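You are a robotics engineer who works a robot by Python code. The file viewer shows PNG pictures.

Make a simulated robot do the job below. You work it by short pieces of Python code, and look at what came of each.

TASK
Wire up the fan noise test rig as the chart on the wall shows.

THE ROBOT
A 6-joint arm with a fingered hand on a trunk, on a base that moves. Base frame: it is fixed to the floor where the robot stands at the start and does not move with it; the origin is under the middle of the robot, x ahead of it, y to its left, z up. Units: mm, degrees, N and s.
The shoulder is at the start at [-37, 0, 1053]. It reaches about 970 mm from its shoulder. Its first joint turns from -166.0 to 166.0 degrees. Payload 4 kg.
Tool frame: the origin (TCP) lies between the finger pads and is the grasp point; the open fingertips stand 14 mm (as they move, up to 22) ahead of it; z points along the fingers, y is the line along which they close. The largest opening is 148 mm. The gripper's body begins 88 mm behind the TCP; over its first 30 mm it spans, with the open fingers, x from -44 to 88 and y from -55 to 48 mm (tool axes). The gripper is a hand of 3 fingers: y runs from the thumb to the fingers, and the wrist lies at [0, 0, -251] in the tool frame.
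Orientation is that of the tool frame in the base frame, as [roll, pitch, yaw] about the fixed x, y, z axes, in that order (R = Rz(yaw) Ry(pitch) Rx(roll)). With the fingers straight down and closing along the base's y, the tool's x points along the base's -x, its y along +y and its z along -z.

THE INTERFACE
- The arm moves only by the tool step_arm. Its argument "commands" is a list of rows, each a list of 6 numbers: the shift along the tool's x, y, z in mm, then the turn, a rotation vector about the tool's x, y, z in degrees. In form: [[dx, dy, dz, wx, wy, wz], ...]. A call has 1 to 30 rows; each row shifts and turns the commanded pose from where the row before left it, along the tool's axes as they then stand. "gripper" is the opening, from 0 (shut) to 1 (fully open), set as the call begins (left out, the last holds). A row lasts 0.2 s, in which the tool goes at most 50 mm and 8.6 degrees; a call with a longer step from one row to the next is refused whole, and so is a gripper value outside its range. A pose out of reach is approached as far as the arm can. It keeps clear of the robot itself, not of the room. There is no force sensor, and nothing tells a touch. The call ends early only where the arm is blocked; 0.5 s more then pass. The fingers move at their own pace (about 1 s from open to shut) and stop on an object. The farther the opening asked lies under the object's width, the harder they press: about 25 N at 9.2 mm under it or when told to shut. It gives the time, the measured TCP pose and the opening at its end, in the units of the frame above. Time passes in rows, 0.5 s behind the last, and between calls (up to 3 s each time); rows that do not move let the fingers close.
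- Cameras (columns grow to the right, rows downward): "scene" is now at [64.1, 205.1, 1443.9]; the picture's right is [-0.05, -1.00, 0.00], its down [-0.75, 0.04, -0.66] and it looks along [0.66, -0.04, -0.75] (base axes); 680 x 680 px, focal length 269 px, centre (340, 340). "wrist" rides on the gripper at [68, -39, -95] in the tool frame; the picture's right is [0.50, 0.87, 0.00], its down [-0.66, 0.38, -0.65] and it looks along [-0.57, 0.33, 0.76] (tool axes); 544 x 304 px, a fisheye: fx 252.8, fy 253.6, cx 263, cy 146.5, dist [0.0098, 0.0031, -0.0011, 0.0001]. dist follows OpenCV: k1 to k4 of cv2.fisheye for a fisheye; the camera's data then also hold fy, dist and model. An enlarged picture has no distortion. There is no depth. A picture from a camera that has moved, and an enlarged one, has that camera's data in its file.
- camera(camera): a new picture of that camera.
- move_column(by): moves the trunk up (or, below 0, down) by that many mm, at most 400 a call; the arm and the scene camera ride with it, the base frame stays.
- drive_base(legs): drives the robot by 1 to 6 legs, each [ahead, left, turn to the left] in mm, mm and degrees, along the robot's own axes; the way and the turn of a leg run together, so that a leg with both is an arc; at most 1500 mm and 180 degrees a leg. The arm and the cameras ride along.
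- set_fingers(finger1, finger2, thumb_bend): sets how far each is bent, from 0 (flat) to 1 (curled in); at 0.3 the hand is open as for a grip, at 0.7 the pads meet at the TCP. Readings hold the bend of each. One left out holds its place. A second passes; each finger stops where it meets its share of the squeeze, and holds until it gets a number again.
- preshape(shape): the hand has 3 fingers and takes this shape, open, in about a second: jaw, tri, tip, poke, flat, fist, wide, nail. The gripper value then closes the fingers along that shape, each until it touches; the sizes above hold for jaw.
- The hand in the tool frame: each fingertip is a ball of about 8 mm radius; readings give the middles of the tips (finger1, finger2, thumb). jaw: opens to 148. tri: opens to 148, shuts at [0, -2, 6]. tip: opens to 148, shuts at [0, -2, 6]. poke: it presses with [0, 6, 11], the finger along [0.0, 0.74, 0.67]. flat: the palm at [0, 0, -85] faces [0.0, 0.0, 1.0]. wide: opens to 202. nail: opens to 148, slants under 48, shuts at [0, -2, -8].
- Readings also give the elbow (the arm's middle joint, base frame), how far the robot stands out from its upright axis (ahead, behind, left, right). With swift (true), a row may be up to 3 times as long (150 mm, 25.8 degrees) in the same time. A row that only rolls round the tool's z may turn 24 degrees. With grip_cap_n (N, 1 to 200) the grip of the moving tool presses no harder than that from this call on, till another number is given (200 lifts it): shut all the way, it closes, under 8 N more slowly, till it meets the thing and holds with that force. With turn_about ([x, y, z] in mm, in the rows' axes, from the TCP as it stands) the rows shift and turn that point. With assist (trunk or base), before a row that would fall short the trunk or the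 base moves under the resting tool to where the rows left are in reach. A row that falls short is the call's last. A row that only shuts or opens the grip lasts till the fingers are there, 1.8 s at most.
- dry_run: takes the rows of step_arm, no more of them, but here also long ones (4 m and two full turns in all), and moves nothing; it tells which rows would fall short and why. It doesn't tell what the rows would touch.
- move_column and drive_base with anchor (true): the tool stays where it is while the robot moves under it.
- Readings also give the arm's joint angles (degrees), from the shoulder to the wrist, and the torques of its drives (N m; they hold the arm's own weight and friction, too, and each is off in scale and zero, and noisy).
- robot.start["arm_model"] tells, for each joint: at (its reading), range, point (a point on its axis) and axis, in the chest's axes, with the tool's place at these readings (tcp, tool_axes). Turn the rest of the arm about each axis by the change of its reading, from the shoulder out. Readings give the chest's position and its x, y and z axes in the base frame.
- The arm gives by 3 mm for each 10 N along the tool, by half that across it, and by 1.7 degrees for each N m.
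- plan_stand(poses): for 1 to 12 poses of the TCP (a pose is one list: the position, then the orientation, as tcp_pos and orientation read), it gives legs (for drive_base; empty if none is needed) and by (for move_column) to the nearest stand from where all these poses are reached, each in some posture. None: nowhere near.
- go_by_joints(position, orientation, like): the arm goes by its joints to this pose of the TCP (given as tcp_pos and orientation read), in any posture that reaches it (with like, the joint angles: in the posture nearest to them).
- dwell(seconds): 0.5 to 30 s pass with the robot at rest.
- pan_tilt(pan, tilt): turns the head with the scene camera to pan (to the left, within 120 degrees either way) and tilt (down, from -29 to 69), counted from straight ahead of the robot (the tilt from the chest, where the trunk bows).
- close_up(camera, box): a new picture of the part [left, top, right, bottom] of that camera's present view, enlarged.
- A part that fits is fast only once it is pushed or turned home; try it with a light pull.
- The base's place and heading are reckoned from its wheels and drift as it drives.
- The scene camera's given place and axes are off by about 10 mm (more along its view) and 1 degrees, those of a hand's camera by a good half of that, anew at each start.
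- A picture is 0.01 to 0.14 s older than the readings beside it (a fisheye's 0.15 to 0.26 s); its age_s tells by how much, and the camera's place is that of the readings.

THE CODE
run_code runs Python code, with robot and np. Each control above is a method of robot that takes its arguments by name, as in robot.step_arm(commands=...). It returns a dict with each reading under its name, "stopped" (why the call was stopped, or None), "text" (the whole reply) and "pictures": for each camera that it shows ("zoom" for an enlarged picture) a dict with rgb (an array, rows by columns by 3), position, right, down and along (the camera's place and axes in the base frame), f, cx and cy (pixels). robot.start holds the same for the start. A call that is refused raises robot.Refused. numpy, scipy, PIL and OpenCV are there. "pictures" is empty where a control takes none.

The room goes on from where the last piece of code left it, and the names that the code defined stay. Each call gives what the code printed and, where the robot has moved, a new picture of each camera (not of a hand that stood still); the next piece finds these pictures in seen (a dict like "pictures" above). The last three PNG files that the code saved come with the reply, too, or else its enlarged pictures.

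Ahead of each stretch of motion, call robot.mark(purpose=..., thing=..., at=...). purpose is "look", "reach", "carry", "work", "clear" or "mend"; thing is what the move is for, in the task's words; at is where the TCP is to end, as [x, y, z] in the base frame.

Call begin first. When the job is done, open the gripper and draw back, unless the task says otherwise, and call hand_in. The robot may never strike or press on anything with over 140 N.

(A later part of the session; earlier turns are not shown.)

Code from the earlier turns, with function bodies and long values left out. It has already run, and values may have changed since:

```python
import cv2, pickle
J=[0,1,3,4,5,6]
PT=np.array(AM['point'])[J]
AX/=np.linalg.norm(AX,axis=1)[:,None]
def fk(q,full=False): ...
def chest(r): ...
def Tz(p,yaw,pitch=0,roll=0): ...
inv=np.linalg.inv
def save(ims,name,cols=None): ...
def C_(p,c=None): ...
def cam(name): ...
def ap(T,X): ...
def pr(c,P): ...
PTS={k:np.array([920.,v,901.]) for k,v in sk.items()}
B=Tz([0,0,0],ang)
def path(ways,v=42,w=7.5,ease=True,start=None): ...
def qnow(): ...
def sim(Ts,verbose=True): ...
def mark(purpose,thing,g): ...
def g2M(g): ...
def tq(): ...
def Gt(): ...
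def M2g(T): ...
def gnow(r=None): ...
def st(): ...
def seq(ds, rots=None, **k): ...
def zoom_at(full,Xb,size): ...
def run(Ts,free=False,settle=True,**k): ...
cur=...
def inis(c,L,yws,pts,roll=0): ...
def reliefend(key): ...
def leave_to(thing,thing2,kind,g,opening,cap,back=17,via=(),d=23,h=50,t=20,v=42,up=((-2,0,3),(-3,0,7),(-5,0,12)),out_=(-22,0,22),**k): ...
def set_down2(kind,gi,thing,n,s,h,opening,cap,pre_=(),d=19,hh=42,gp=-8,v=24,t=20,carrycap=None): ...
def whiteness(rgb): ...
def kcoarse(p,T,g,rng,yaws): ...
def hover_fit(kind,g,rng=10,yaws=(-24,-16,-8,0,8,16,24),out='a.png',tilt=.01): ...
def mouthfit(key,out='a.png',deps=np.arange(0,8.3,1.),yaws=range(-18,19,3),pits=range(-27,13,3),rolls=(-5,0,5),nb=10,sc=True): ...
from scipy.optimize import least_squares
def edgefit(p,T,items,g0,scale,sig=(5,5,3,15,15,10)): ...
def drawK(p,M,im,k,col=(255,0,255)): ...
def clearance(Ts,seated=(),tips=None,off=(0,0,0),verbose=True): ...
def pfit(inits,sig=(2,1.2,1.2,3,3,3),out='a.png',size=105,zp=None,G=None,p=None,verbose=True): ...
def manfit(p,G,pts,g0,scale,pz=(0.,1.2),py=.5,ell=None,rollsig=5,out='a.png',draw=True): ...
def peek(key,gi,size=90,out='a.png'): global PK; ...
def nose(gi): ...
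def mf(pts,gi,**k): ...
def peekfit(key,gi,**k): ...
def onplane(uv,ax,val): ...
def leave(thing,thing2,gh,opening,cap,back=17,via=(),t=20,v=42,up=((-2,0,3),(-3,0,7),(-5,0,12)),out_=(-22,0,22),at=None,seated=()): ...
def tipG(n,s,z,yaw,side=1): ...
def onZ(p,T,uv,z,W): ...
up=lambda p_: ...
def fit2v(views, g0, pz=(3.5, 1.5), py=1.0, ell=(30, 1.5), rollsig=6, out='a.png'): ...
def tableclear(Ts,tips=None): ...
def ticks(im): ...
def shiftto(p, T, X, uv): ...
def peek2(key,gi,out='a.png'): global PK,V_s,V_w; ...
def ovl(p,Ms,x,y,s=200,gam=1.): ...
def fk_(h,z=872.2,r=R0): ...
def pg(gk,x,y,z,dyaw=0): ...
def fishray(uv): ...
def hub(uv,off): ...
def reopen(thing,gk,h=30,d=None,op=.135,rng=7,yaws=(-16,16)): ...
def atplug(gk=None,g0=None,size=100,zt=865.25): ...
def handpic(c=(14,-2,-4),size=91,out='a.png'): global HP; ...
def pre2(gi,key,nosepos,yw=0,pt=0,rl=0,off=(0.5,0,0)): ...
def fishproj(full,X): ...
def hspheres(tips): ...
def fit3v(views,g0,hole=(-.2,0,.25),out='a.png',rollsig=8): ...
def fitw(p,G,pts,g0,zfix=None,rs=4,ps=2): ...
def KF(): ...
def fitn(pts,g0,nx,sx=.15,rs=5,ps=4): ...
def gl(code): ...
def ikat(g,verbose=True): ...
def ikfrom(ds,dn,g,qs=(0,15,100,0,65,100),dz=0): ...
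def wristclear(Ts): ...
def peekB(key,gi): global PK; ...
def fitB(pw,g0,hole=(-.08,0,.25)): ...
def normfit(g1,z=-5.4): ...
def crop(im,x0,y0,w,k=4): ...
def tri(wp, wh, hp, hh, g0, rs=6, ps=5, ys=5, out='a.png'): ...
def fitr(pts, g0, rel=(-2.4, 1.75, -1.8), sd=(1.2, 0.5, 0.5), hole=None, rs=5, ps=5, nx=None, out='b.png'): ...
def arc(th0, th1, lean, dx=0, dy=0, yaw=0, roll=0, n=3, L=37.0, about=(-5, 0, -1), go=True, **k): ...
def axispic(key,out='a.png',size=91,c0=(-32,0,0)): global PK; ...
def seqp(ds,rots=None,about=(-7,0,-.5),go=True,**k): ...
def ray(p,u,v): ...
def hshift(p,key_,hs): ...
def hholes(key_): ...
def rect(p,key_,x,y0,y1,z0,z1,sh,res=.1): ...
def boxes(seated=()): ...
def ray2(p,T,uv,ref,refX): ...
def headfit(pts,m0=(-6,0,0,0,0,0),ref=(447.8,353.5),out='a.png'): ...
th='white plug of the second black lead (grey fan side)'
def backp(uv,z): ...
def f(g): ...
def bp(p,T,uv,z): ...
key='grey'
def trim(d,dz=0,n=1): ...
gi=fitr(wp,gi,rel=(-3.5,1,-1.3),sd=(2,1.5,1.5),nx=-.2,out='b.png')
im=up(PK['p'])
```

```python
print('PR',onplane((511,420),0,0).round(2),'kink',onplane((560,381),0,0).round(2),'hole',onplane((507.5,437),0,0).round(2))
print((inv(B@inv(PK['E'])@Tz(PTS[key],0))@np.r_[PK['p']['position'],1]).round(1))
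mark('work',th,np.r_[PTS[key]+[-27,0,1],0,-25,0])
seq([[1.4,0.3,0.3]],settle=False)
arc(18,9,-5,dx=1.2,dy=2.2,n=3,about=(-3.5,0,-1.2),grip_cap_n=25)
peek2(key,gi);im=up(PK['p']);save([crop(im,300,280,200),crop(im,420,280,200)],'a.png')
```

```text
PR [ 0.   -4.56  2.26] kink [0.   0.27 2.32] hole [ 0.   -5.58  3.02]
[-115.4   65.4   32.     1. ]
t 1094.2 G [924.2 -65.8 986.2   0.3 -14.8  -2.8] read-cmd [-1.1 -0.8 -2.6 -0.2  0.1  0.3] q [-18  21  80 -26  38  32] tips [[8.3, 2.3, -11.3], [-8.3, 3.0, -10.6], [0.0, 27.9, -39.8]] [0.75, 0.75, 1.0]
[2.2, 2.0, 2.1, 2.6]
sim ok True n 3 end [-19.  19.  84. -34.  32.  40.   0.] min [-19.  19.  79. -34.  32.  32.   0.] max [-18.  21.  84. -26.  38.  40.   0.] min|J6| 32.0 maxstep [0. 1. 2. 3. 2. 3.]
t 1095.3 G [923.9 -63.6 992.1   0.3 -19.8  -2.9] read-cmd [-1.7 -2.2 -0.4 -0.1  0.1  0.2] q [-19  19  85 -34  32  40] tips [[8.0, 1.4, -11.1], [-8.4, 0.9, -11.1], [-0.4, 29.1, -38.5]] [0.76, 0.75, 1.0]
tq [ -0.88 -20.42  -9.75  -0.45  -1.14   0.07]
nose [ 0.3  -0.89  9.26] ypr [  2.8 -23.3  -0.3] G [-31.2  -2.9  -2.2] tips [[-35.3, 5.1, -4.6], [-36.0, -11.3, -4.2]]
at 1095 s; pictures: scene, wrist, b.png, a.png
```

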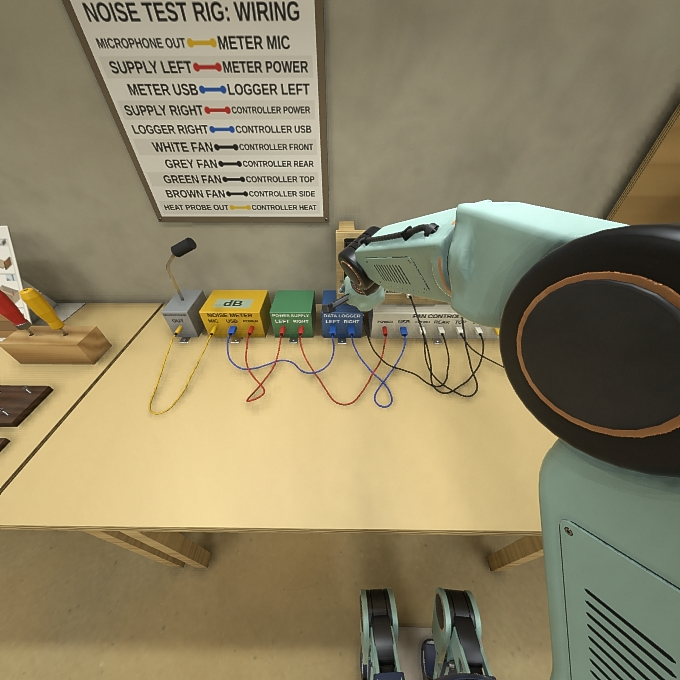

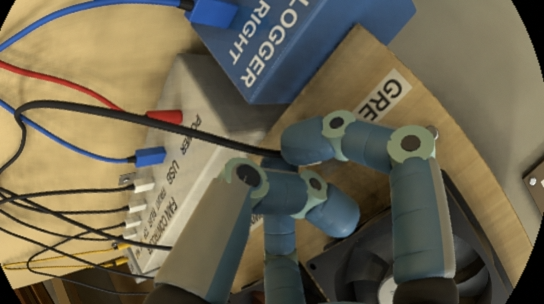

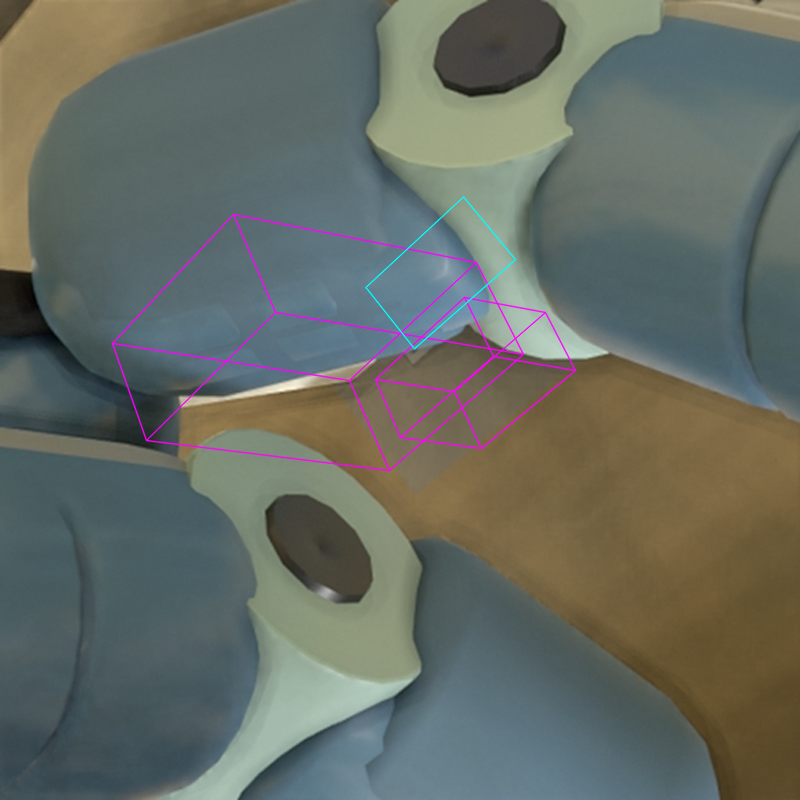

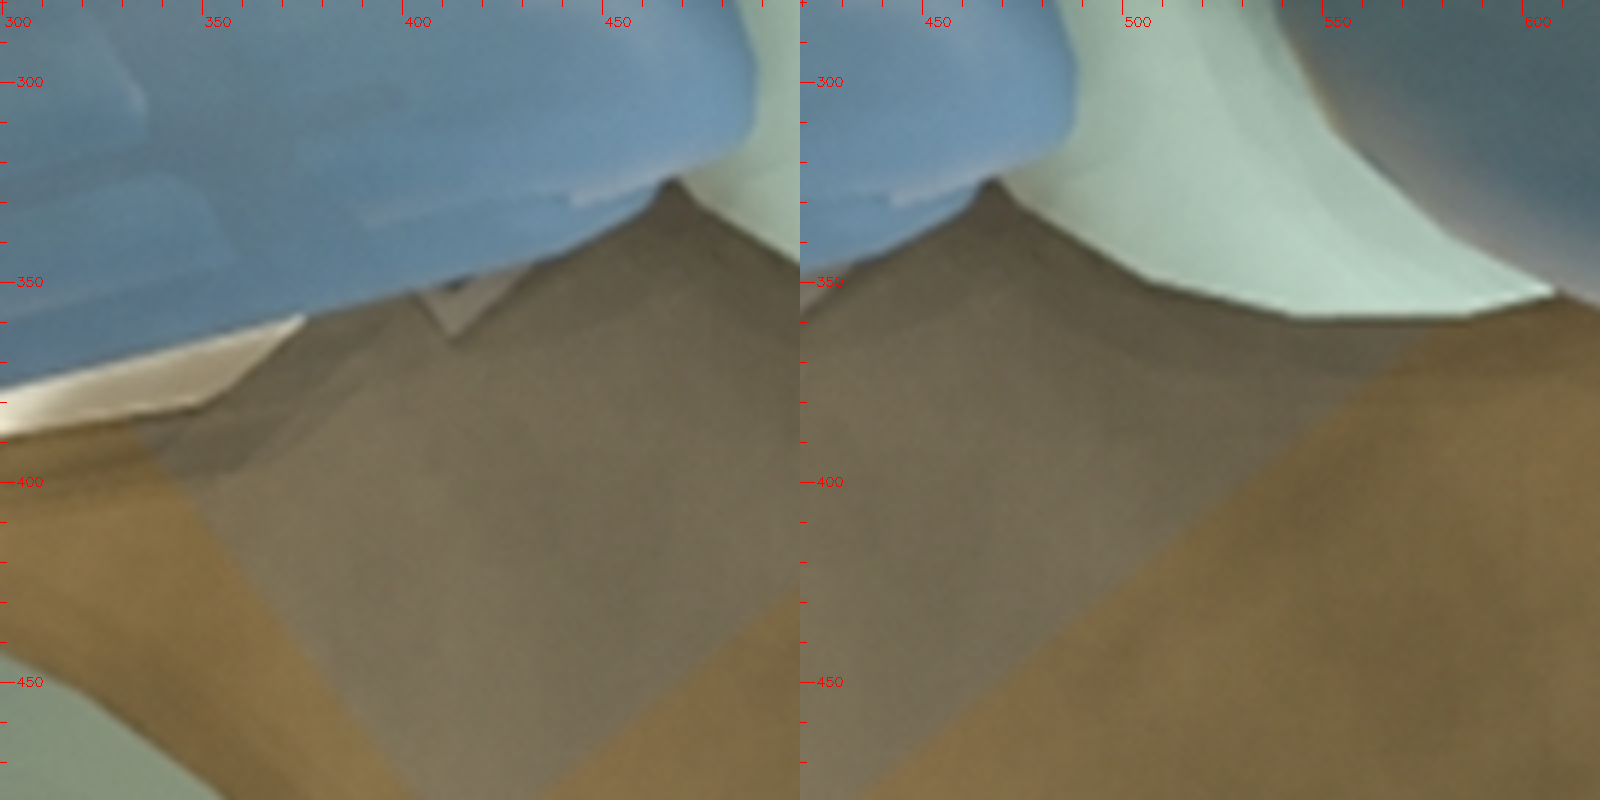

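```python
wp=[('FR',(353,381)),('right',(182,406)),('right',(300,388.5)),('front',(376,359))]
g0=M2g(inv(PK['GB'])@Tz(PTS[key]+[-8,0,-1.2],4,-8,0))
for hy in(0,.6):g2=fitr(wp,g0,rel=(-4.5,.8,-1.8),sd=(2,1,1),hole=(hy,-.2,.15),rs=3,ps=8)
```

```text
[23.9  2.8 -7.3  3.5 10.5  1.9] sd [0.3 0.2 0.2 1.4 0.9 1.8] res [ 0.4 -0.5 -0.2  0.1  0.5 -0.7 -0.1 -0.   0.3 -0.2 -0.6  1. ] relief [-4.6  1.1 -2. ]
nose [1.76 0.   0.24] ypr [ 3.  -9.1 -1.9] G [-31.2  -2.9  -2.2] tips [[-35.3, 5.1, -4.6], [-36.0, -11.3, -4.2]]
[23.2  3.2 -7.   4.1 10.3  0.8] sd [0.3 0.2 0.2 1.3 0.9 1.8] res [ 0.9 -0.8 -0.5  0.3  1.1 -1.1 -0.2 -0.4  0.3 -0.  -1.1  2. ] relief [-5.2  1.1 -1.8]
nose [1.02 0.49 0.26] ypr [ 3.6 -9.3 -3.2] G [-31.2  -2.9  -2.2] tips [[-35.3, 5.1, -4.6], [-36.0, -11.3, -4.2]]
at 1095 s; pictures: b.png
```

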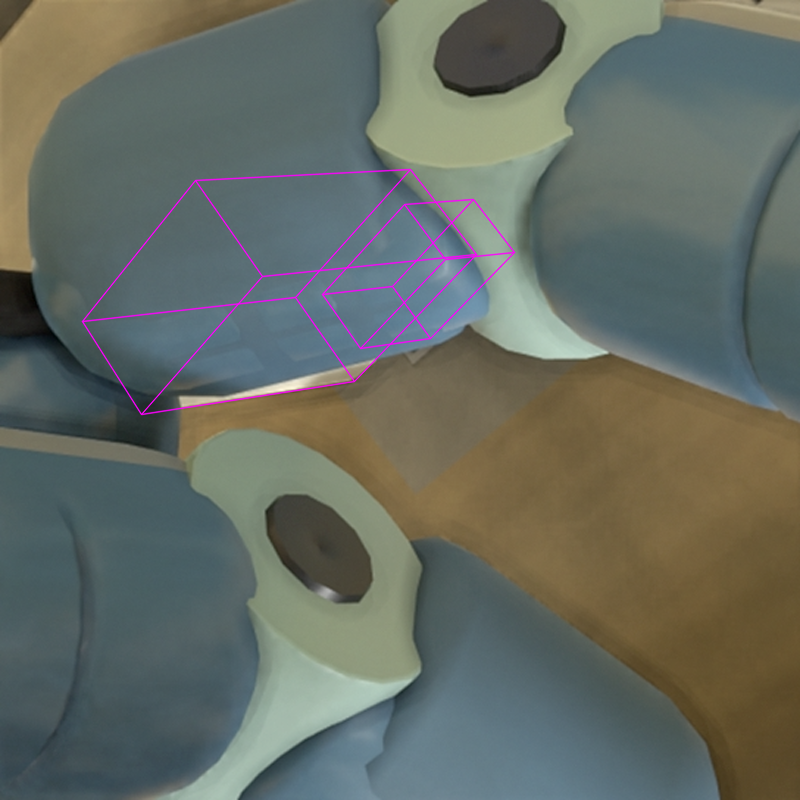

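```python
arc(9,-0.3,-5,dx=0.6,dy=1.8,roll=0.5,n=3,about=(-3.5,0,-1.2),grip_cap_n=26)
axispic(key)
```

```text
[3.4, 3.9, 3.5, 3.3]
sim ok True n 3 end [-20.  17.  88. -44.  27.  51.   0.] min [-20.  17.  84. -44.  27.  40.   0.] max [-19.  19.  88. -34.  32.  51.   0.] min|J6| 27.0 maxstep [0. 1. 2. 4. 2. 4.]
t 1096.4 G [923.8 -61.8 998.3   0.1 -24.8  -2.3] read-cmd [-2.3 -1.2 -1.5 -0.2  0.1  0.1] q [-20  17  89 -44  27  51] tips [[8.3, 0.8, -12.7], [-9.9, 0.9, -11.3], [0.1, 27.6, -38.8]] [0.76, 0.75, 1.0]
tq [ -0.82 -19.99  -9.59  -0.65  -1.14   0.09]
G [-30.6  -1.7   3.8] tips [[-36.0, 6.6, 1.8], [-35.4, -11.6, 1.5]] mid [-35.7  -2.5   1.6]
at 1096 s; pictures: scene, wrist, a.png
```

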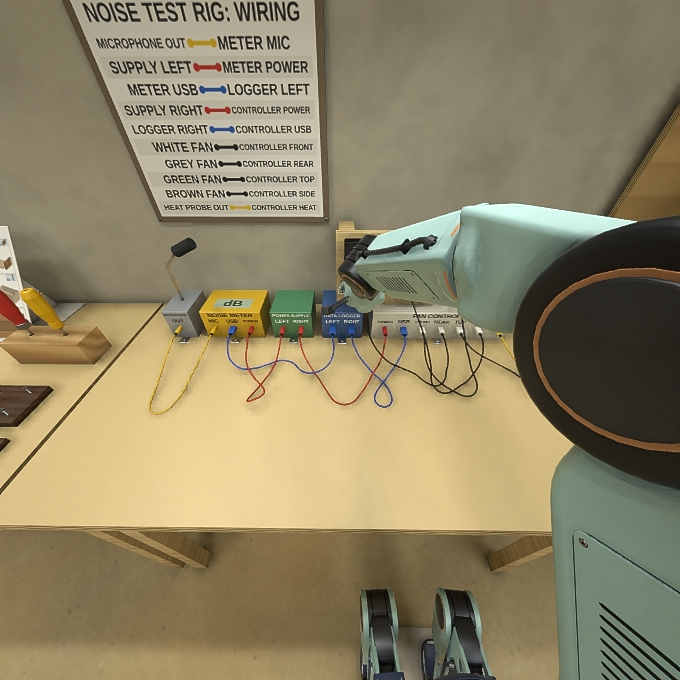

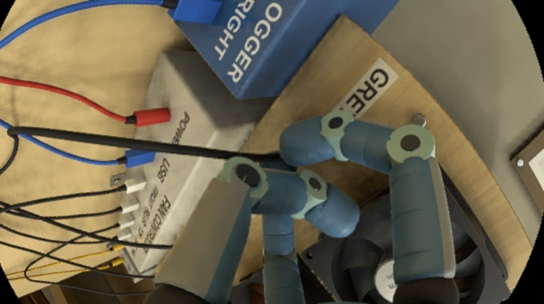

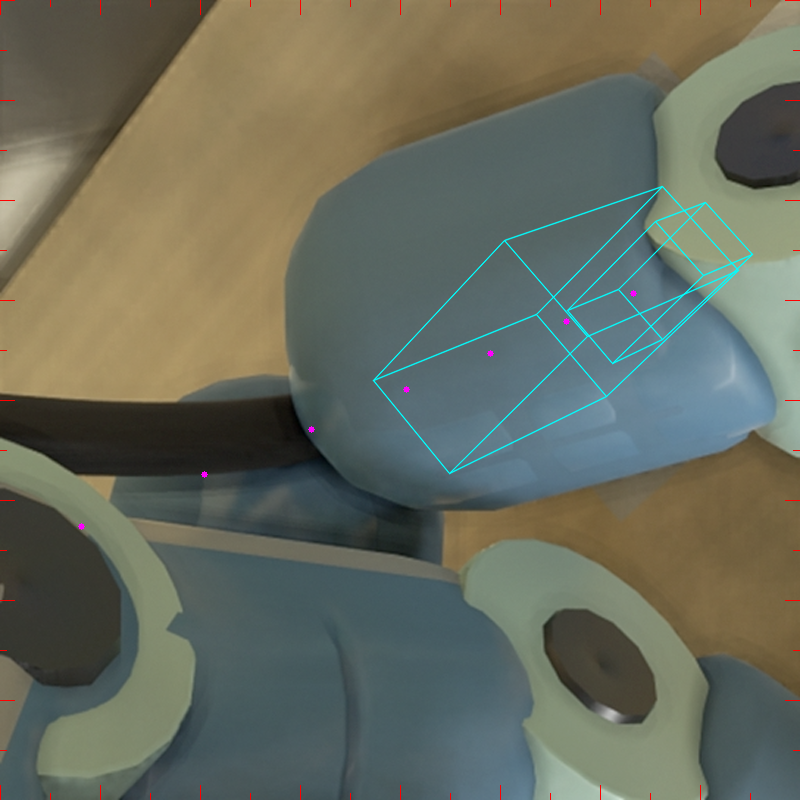

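```python
seqp([[2.1,0.25,0]]*3,[(0,-1.9,0)]*3,about=(-6,0,-.5),grip_cap_n=28)
axispic(key)
```

```text
[3.3, 2.6, 1.9, 1.3]
sim ok True n 3 end [-20.  17.  92. -62.  22.  69.   0.] min [-20.  17.  88. -62.  22.  51.   0.] max [-20.  17.  92. -44.  27.  69.   0.] min|J6| 22.0 maxstep [0. 0. 1. 7. 2. 7.]
t 1097.5 G [929.8 -61.1 998.8   0.1 -30.5  -2.4] read-cmd [-3.5 -1.9 -2.2 -0.2  0.2  0. ] q [-20  17  93 -63  22  70] tips [[7.2, -1.3, -13.0], [-8.5, -0.8, -12.8], [-0.3, 28.3, -40.2]] [0.77, 0.76, 1.0]
tq [  0.01 -19.87 -10.86  -0.91  -0.92   0.1 ]
G [-26.4  -1.    4.3] tips [[-33.2, 6.3, 0.3], [-33.1, -9.4, 1.2]] mid [-33.1  -1.6   0.8]
at 1098 s; pictures: scene, wrist, a.png
```

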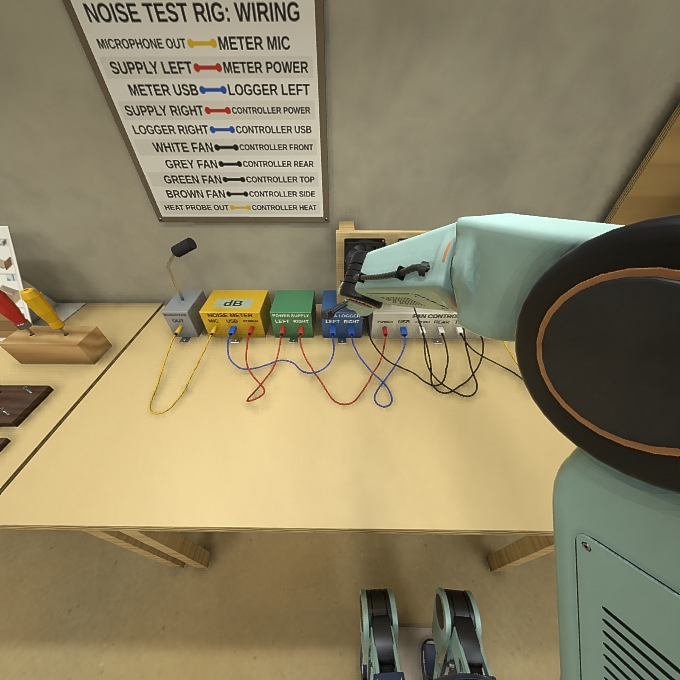

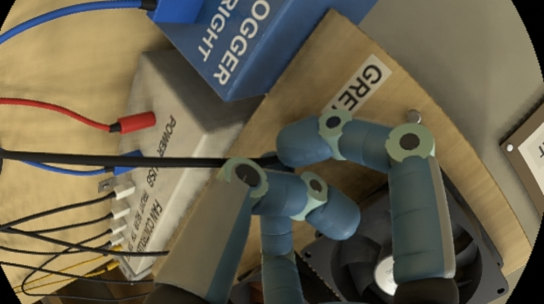

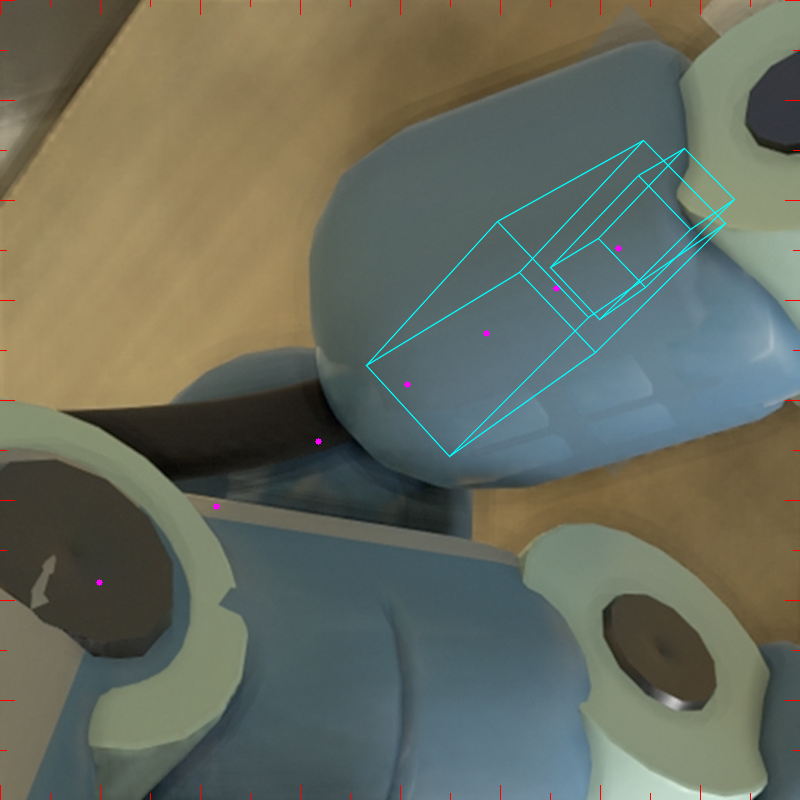

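```python
seqp([[2.1,0.05,0.25]]*3,[(0,-1.9,0)]*3,about=(-6.5,0,-.5),grip_cap_n=28)
axispic(key)
```

```text
[1.3, 0.6, -0.1, -0.8]
sim ok True n 3 end [-20.  17.  95. -86.  21.  93.   0.] min [-20.  17.  92. -86.  21.  70.   0.] max [-20.  17.  95. -63.  22.  93.   0.] min|J6| 21.0 maxstep [0. 0. 1. 8. 1. 8.]
t 1098.6 G [ 935.7  -60.9 1000.1    0.1  -36.2   -2.4] read-cmd [-3.3 -1.7 -1.1 -0.1  0.2  0. ] q [-20  17  96 -86  20  93] tips [[8.1, -1.6, -14.4], [-9.4, -1.8, -13.3], [-0.3, 28.3, -40.2]] [0.77, 0.77, 1.0]
tq [  0.38 -20.72 -12.86  -1.16   0.09   0.1 ]
G [-21.   -0.3   6.2] tips [[-28.6, 7.9, 2.1], [-28.3, -9.7, 1.9]] mid [-28.5  -0.9   2. ]
at 1099 s; pictures: scene, wrist, a.png
```

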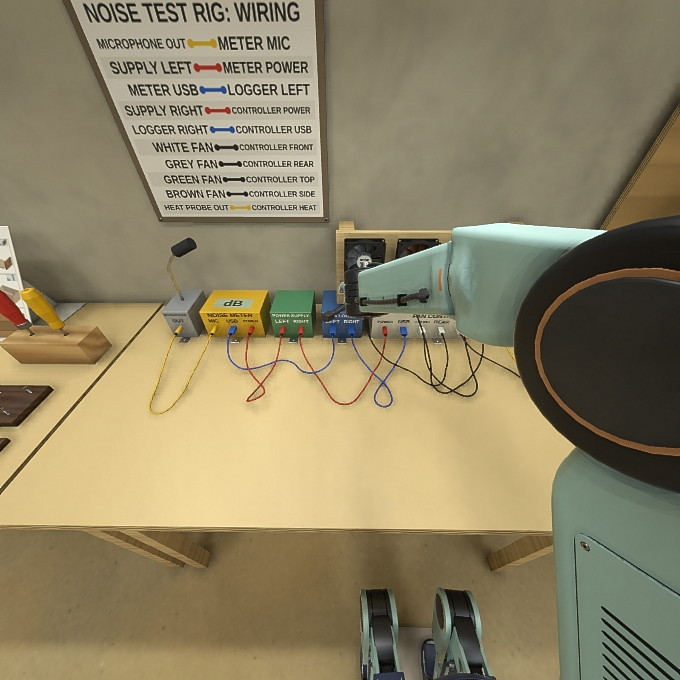

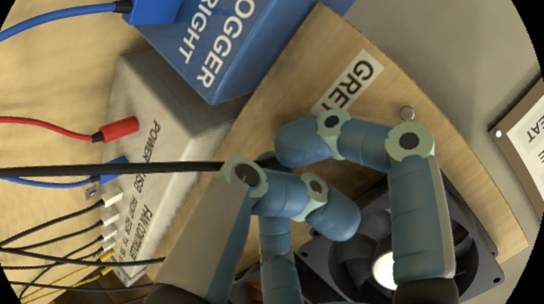

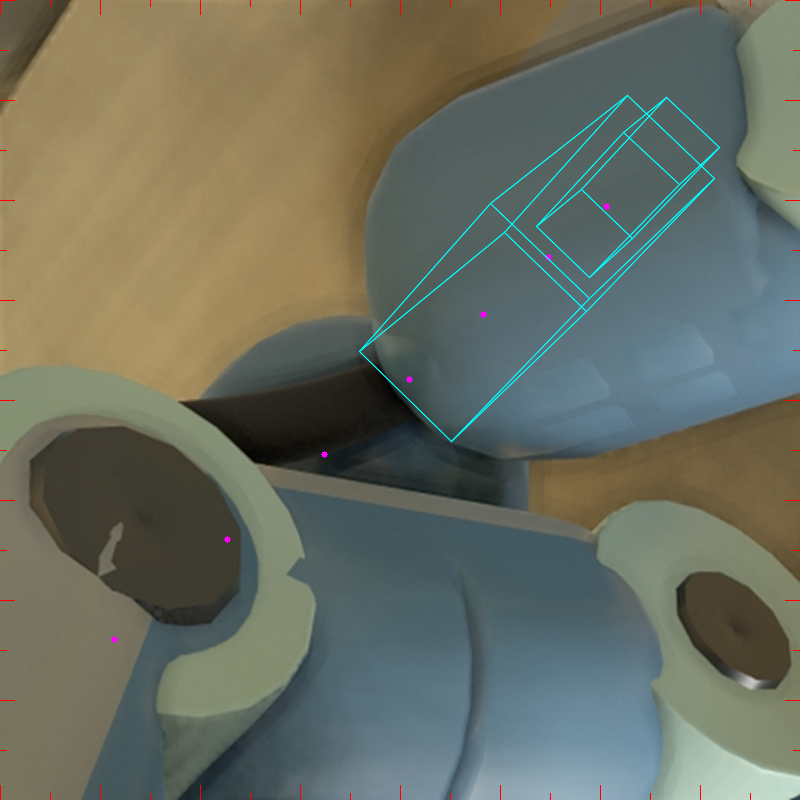

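```python
seqp([[1.5,0,-0.1]],[(0,-1.3,0)],about=(-7,0,-.5),grip_cap_n=28)
axispic(key)
```

```text
[-0.8, -1.0]
sim ok True n 1 end [-20.  17.  96. -92.  21.  99.   0.] min [-20.  17.  95. -92.  21.  93.   0.] max [-20.  17.  96. -86.  21.  99.   0.] min|J6| 21.0 maxstep [0. 0. 1. 6. 0. 6.]
t 1099.4 G [ 937.1  -60.9 1000.1    0.1  -37.5   -2.4] read-cmd [-4.6 -1.5 -1.6 -0.   0.  -0. ] q [-20  17  97 -94  20 100] tips [[8.1, -1.6, -14.4], [-9.4, -1.8, -13.3], [-0.3, 28.3, -40.2]] [0.77, 0.77, 1.0]
tq [  1.04 -20.37 -11.93  -0.97   0.51   0.06]
G [-20.6  -0.1   5.8] tips [[-28.2, 8.0, 1.5], [-27.8, -9.5, 1.3]] mid [-28.   -0.7   1.4]
at 1099 s; pictures: scene, wrist, a.png
```

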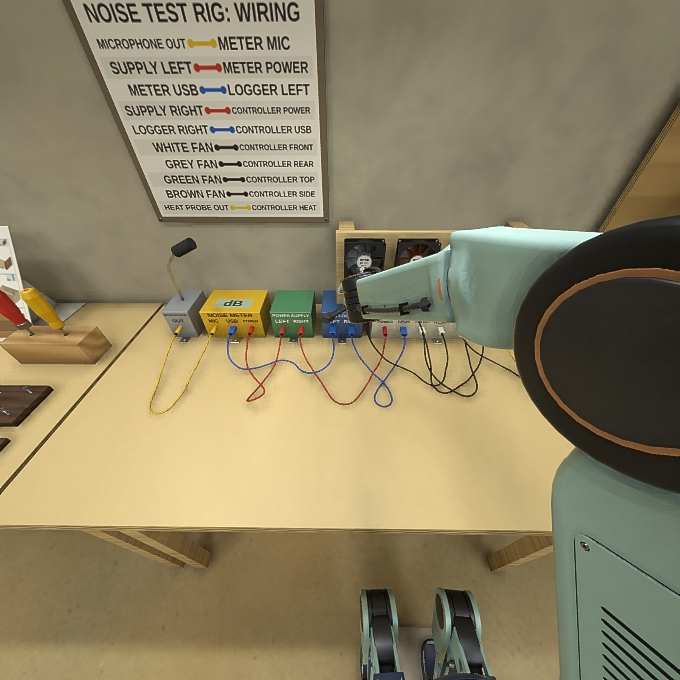

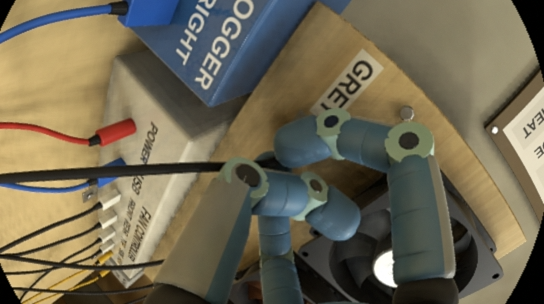

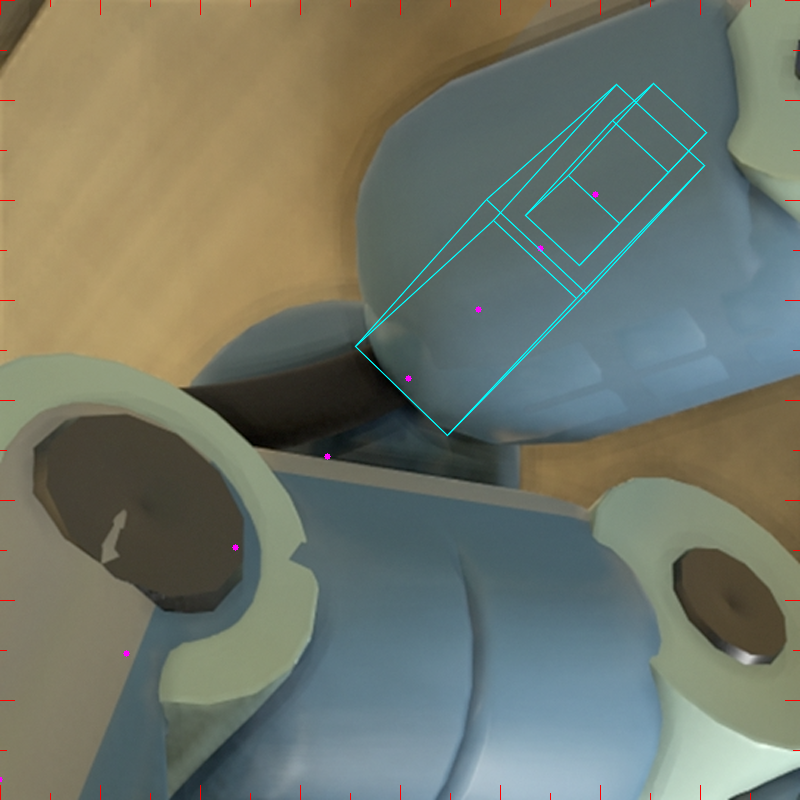

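```python
mark('clear',th,gnow()+[-41,0,27,0,20,0])
seqp([[-7.5,0,0],[-7.5,0,0],[-7,0,.3],[-3,0,3],[-4,0,6],[-6,0,9],[-6,0,9]],[(0,0,0),(0,1,0),(0,3,0),(0,4,0),(0,4,0),(0,4,0),(0,4,0)],grip_cap_n=1.5,settle=False)
axispic(key,'b.png',c0=(-12,0,0))
save(ticks(up(PK['p'])),'a.png')
```

```text
[-1.0, 5.2, 11.5, 16.2, 16.0, 17.1, 19.9, 23.7]
sim ok True n 7 end [-20.  14.  85. -29.  38.  36.   0.] min [-21.  14.  85. -94.  21.  36.   0.] max [-20.  17.  98. -29.  38. 101.   0.] min|J6| 21.0 maxstep [ 0.  1.  4. 17.  6. 17.]
t 1101.3 G [ 897.4  -60.9 1025.3    0.1  -17.5   -2.3] read-cmd [-0.  -0.6 -1.9 -0.5 -0.1  0.1] q [-20  14  85 -29  37  37] tips [[6.4, -0.5, -12.3], [-6.3, 0.0, -12.8], [-0.4, 27.6, -40.6]] [0.77, 0.76, 1.0]
tq [ -0.8  -17.91  -7.99  -0.22  -0.4    0.09]
G [-55.6  -0.2  30. ] tips [[-62.0, 6.2, 27.6], [-62.1, -6.5, 28.8]] mid [-62.1  -0.1  28.2]
at 1101 s; pictures: scene, wrist, b.png, a.png
```

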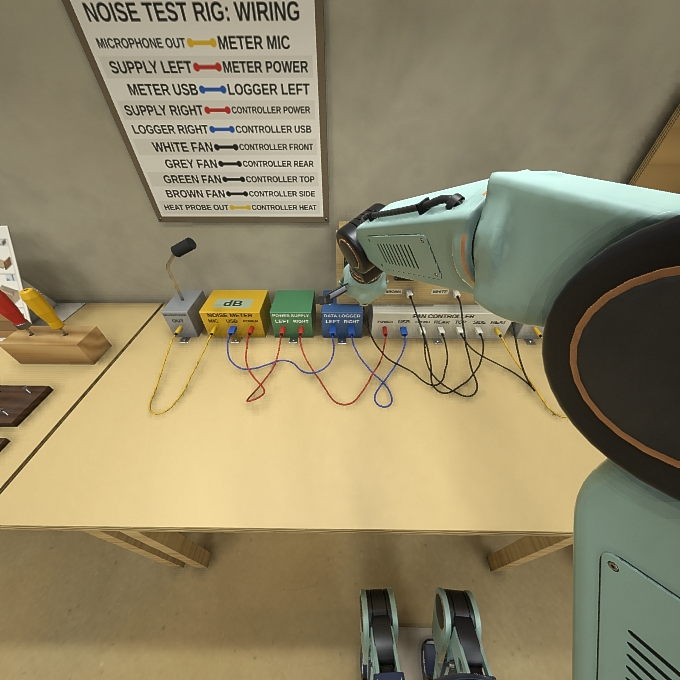

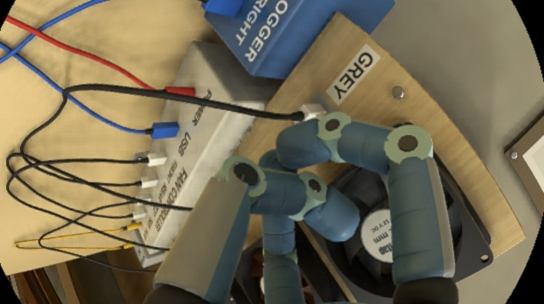

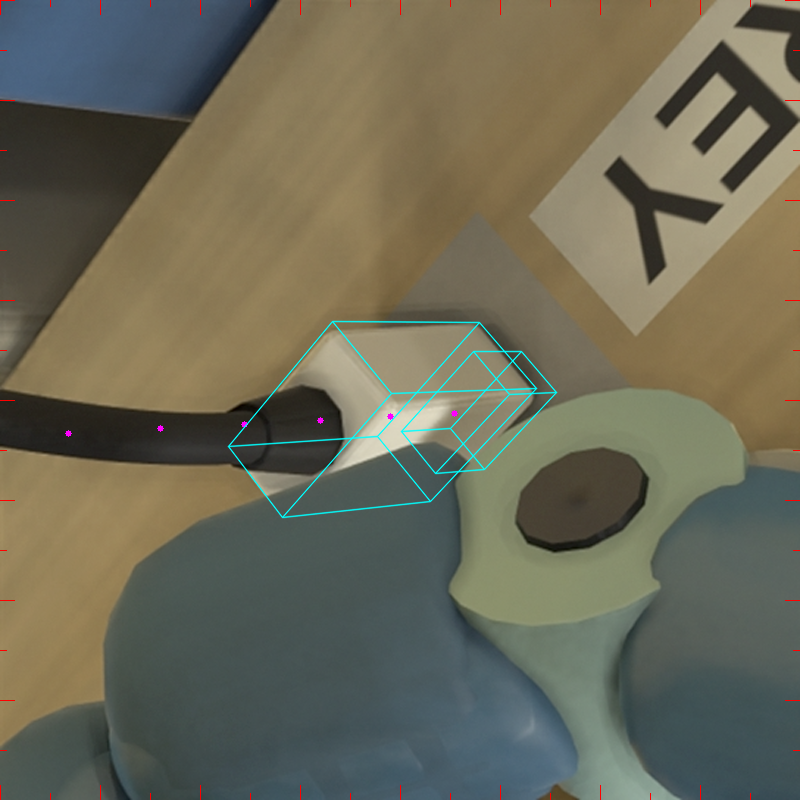

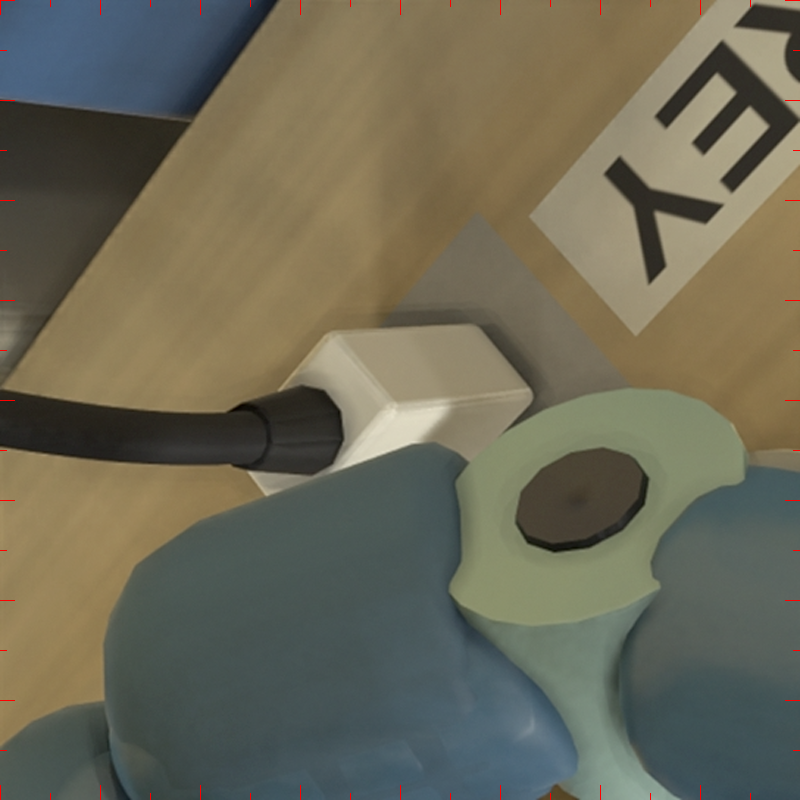

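```python
p=PK['p'];c=C_(p);k=800/p['rgb'].shape[0];T=B@inv(PK['E'])@Tz(PTS[key],0);Fk=KF()
pts=[('FLb',(476,323)),('FL',(536,394)),('RL',(392,406)),('LB',(330,331))]
def f(g):
    return np.r_[np.concatenate([(pr(c,ap(T@g2M(g),Fk[n][0]))*k-np.array(uv,float))/1.5 for n,uv in pts]),g[1]/.25,g[2]/.25,g[3]/2,g[4]/2,g[5]/2]
s=least_squares(f,np.zeros(6));print(s.x.round(2),s.fun.round(1))
print(inv(B)@np.r_[cur['chest position'],1],cur['elbow'])
for gg in([690,-250,1090,0,-5,0],[640,-420,1080,-10,-5,0],[620,-480,1060,-20,0,0],[600,-100,1020,0,0,0],[600,60,1030,10,0,0]):
    Ts=path([gnow()+[-50,0,25,0,4,0],gg],v=46,w=8);print(gg);sim(Ts)
```

```text
[-0.64  0.08  0.18  0.7   1.58  1.15] [ 1.3  1.5 -1.9 -1.9 -1.  -0.7  1.4  0.9  0.3  0.7  0.4  0.8  0.6]
[ 209.45 -213.48  980.59    1.  ] [462.9, -19.4, 1297.6]
[690, -250, 1090, 0, -5, 0]
sim ok True n 9 end [  7. -17. 109.   6.  52. -10.   0.] min [-23. -17.  85. -29.  37. -10.   0.] max [  7.  14. 109.   6.  52.  36.   0.] min|J6| 37.0 maxstep [ 8.  5.  4.  7.  4. 11.]
[640, -420, 1080, -10, -5, 0]
sim ok True n 12 end [ 40. -14. 110.  23.  55. -38.   0.] min [-23. -21.  85. -29.  37. -38.   0.] max [ 40.  14. 115.  23.  55.  36.   0.] min|J6| 37.0 maxstep [10.  6.  6.  8.  4. 12.]
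[620, -480, 1060, -20, 0, 0]
sim ok True n 14 end [ 46.  -9. 107.  20.  56. -32.   0.] min [-23. -20.  85. -29.  37. -32.   0.] max [ 46.  14. 116.  20.  56.  36.   0.] min|J6| 37.0 maxstep [9. 5. 6. 6. 4. 9.]
[600, -100, 1020, 0, 0, 0]
sim ok True n 8 end [-29. -22. 125. -19.  50.  37.   0.] min [-29. -22.  85. -29.  37.  34.   0.] max [-20.  14. 125. -19.  50.  37.   0.] min|J6| 37.0 maxstep [2. 5. 7. 2. 4. 1.]
[600, 60, 1030, 10, 0, 0]
sim ok True n 9 end [-51.  -7. 111. -27.  55.  52.   0.] min [-51.  -8.  85. -29.  37.  34.   0.] max [-20.  14. 111. -25.  55.  52.   0.] min|J6| 37.0 maxstep [6. 5. 5. 2. 4. 4.]
at 1101 s; pictures: none, as the robot has not moved
```

```python
def tile(keys,out,size=16,x0=250,y0=230,w=340):
    fs=cam('scene');ims=[]
    for k_ in keys:
        im_=up(zoom_at(fs,ap(B,PTS[k_]+[-8,2,0]),size))[y0:y0+w,x0:x0+w].copy();cv2.putText(im_,k_,(6,22),0,.7,(255,0,255),2);ims.append(im_)
    while len(ims)%4:ims.append(np.zeros_like(ims[0]))
    save(np.vstack([np.hstack(ims[i:i+4]) for i in range(0,len(ims),4)]),out)
tile(['mic','mM','mU','mP','sL','sR','lL','lR'],'a.png',y0=250)
tile(['cP','cU','cF','cR','cT','cS','cH','probe','brown','white','green'],'b.png',y0=250)
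```

```text
at 1101 s; pictures: a.png, b.png
```

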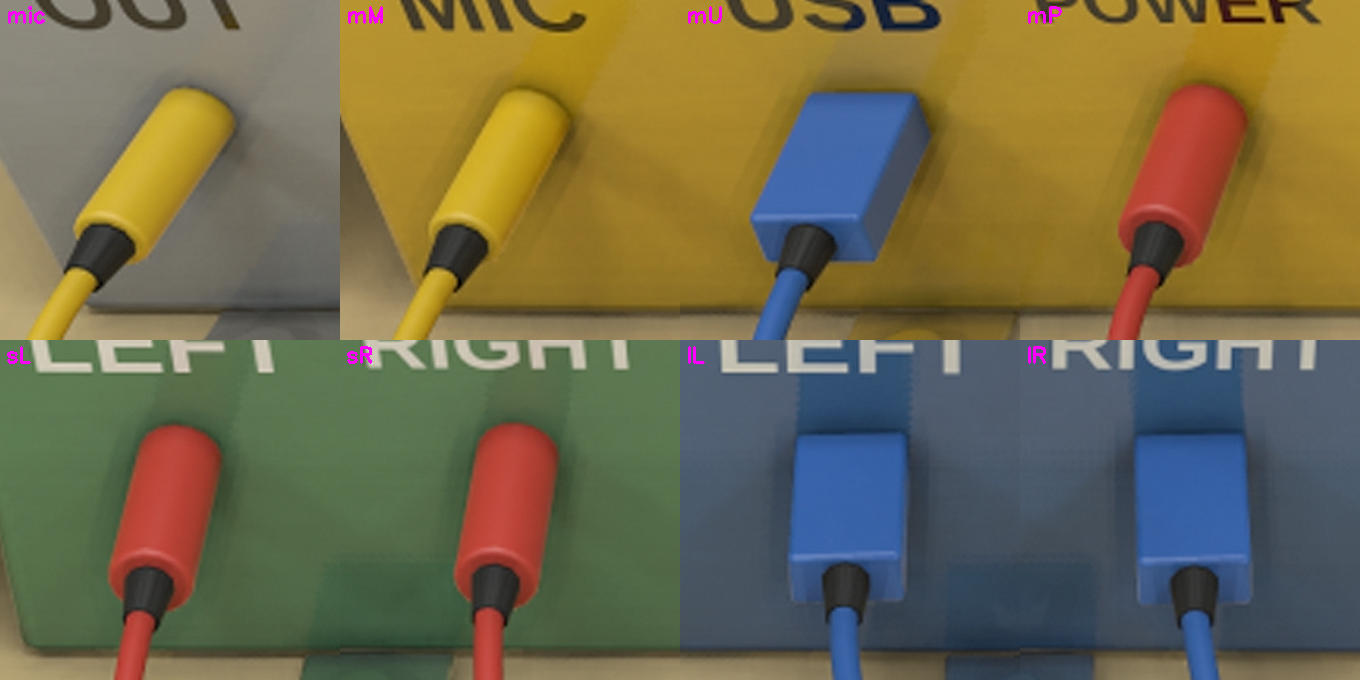

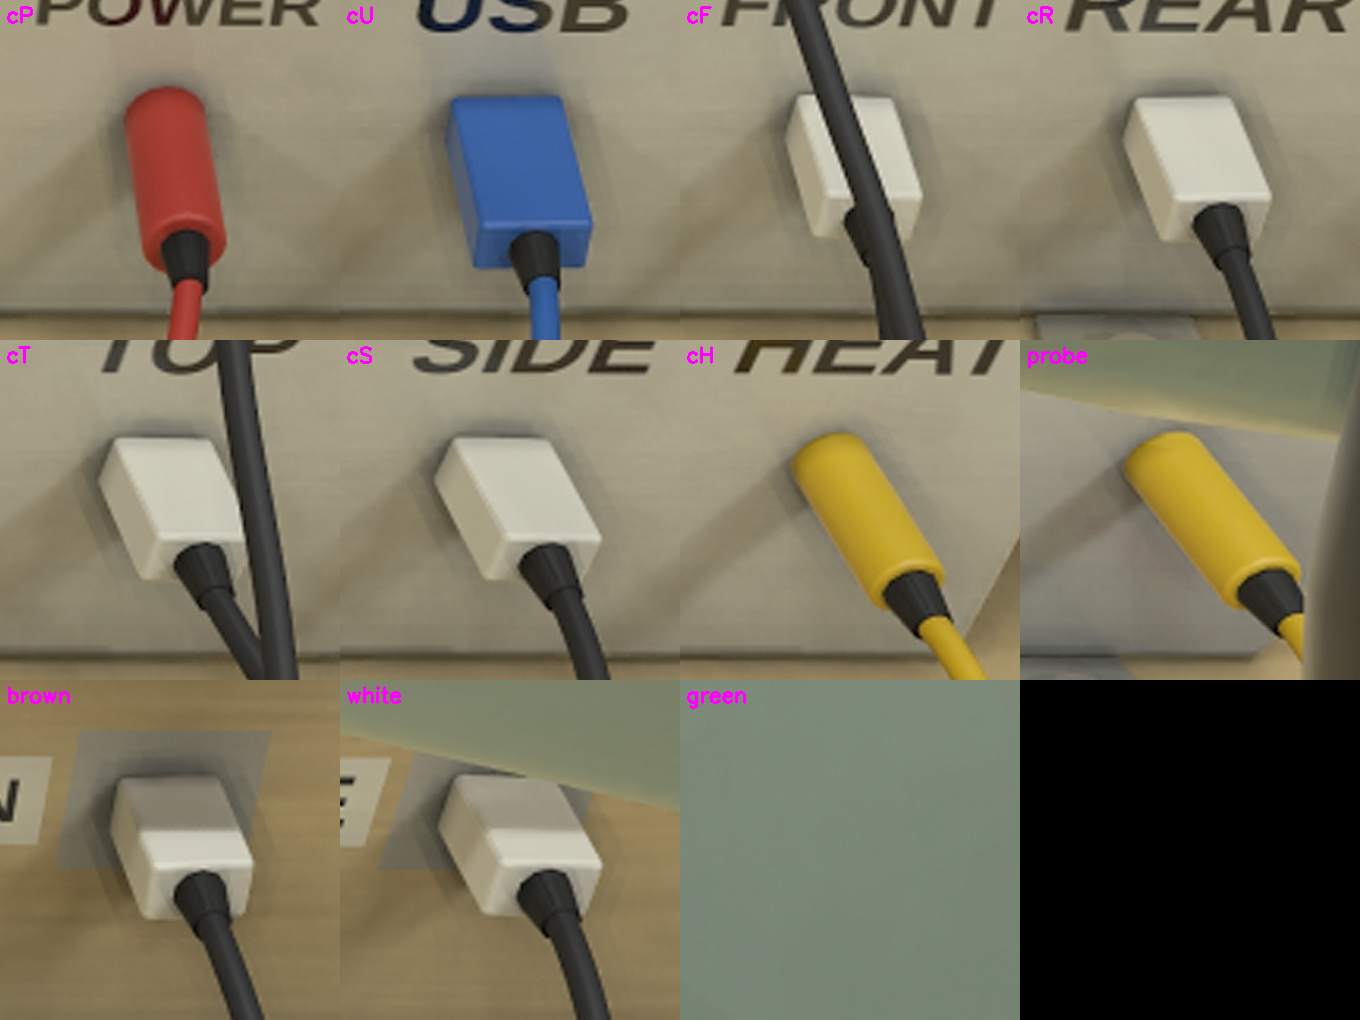

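```python
print(PT,AX,J)
fs=cam('scene');print(ap(inv(B),np.array(fs['position'])))
```

```text
[[  30.     0.  -167.5]
 [  30.     0.     0. ]
 [  53.2  -14.2  375.3]
 [ 143.   -69.2  426.1]
 [ 342.1 -191.   453.7]
 [ 354.5 -191.1  384.8]] [[ 0.    0.   -1.  ]
 [ 0.52  0.85  0.  ]
 [ 0.52  0.85  0.  ]
 [ 0.85 -0.52  0.12]
 [ 0.51  0.85  0.09]
 [ 0.18 -0.   -0.98]] [0, 1, 3, 4, 5, 6]
[ 357.3    -4.56 1376.19]
at 1101 s; pictures: none, as the robot has not moved
```

```python
cpos=ap(inv(B),np.array(fs['position']))
def vis(q):
    T_,ps,axs=fk(q[:6],True);C=inv(B)@chest(cur);P=ap(C,np.vstack([ps[1],ps[2],ps[3],ps[4],T_[:3,3]]));out={}
    S=np.vstack([np.c_[np.linspace(a,b,12),np.full(12,r)] for a,b,r in zip(P,P[1:],(85,80,65,60))])
    for k_ in('grey','brown','white','green'):
        d=PTS[k_]-cpos;d/=np.linalg.norm(d);v=S[:,:3]-cpos;out[k_]=int((np.linalg.norm(v-np.outer(np.clip(v@d,0,700),d),axis=1)-S[:,3]).min())
    return out
print('now',vis(qnow()))
for gg in([690,-250,1000,0,0,0],[620,-300,960,0,0,0],[600,-100,960,0,0,0],[560,-150,960,0,0,0],[640,-420,1000,-10,0,0],[600,60,980,10,0,0],[620,-560,1000,-20,0,0]):
    Ts=path([gnow()+[-50,0,20,0,4,0],gg],v=46,w=8);ok,Q=sim(Ts,False);print(gg,ok,Q[-1].round(),vis(Q[-1]))
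```

```text
now {'grey': -54, 'brown': -16, 'white': -32, 'green': -53}
[690, -250, 1000, 0, 0, 0] True [  6. -11. 117.   5.  43. -10.   0.] {'grey': 134, 'brown': 99, 'white': 41, 'green': -7}
[620, -300, 960, 0, 0, 0] True [ 19. -17. 131.  17.  37. -30.   0.] {'grey': 132, 'brown': 132, 'white': 122, 'green': 79}
[600, -100, 960, 0, 0, 0] True [-27. -18. 132. -22.  39.  41.   0.] {'grey': 44, 'brown': 21, 'white': 12, 'green': 9}
[560, -150, 960, 0, 0, 0] True [-19. -27. 140. -16.  38.  29.   0.] {'grey': 98, 'brown': 71, 'white': 50, 'green': 37}
[640, -420, 1000, -10, 0, 0] True [ 36.  -9. 116.  21.  47. -37.   0.] {'grey': 122, 'brown': 121, 'white': 117, 'green': 109}
[600, 60, 980, 10, 0, 0] True [-50.  -5. 117. -29.  47.  55.   0.] {'grey': -16, 'brown': -21, 'white': -24, 'green': -27}
[620, -560, 1000, -20, 0, 0] True [ 52.   3. 105.  26.  50. -44.   0.] {'grey': 170, 'brown': 160, 'white': 146, 'green': 129}
at 1101 s; pictures: none, as the robot has not moved
```

```python
gend=np.array([620,-300,985,0,-3,0.])
Ts=path([gnow()+[-70,-8,18,0,4,1],[720,-170,1030,0,-7,0],gend],v=44,w=8);ok,Q=sim(Ts)
print([M2g(inv(B)@t@Gt())[:3].round().tolist() for t in Ts])
i=next(j for j,t in enumerate(Ts) if M2g(inv(B)@t@Gt())[0]<835)
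mark('clear','fan noise test rig',gend)
if ok:
    run(Ts[:i+1],settle=False,grip_cap_n=30);run(Ts[i:],gripper=1.0,free=True)
tile(['grey','brown','white','green','cF','cR','cT','cS'],'a.png',y0=250)
fs=cam('scene');save(up(zoom_at(fs,ap(B,[850,-270,930]),215)),'b.png')
```

```text
sim ok True n 11 end [ 20. -20. 130.  19.  39. -32.   0.] min [-21. -20.  85. -29.  37. -32.   0.] max [ 20.  14. 130.  19.  41.  36.   0.] min|J6| 37.0 maxstep [ 8.  5.  6.  7.  2. 12.]
[[897.0, -61.0, 1025.0], [879.0, -62.0, 1032.0], [841.0, -66.0, 1042.0], [805.0, -79.0, 1043.0], [775.0, -104.0, 1040.0], [749.0, -134.0, 1036.0], [725.0, -165.0, 1031.0], [699.0, -194.0, 1025.0], [675.0, -224.0, 1016.0], [652.0, -254.0, 1005.0], [630.0, -284.0, 992.0], [620.0, -300.0, 985.0]]
t 1102.4 G [ 804.5  -78.6 1042.6    0.1  -12.1   -1. ] read-cmd [-2.1 -3.2 -0.8 -0.1 -0.   0.2] q [-21   1  99 -24  40  33] tips [[6.4, -0.5, -12.3], [-6.3, 0.0, -12.8], [0.1, 27.8, -41.2]] [0.77, 0.76, 1.0]
t 1104.6 G [ 619.5 -300.5  985.     0.    -3.    -0. ] read-cmd [-1.4 -1.6 -0.1  0.1  0.1 -0.1] q [ 21 -20 130  19  39 -33] tips [[71.1, 40.9, 6.4], [-71.4, 40.7, 6.1], [-0.7, -82.3, 6.5]] [0.3, 0.3, 0.31]
at 1105 s; pictures: scene, wrist, a.png, b.png
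```

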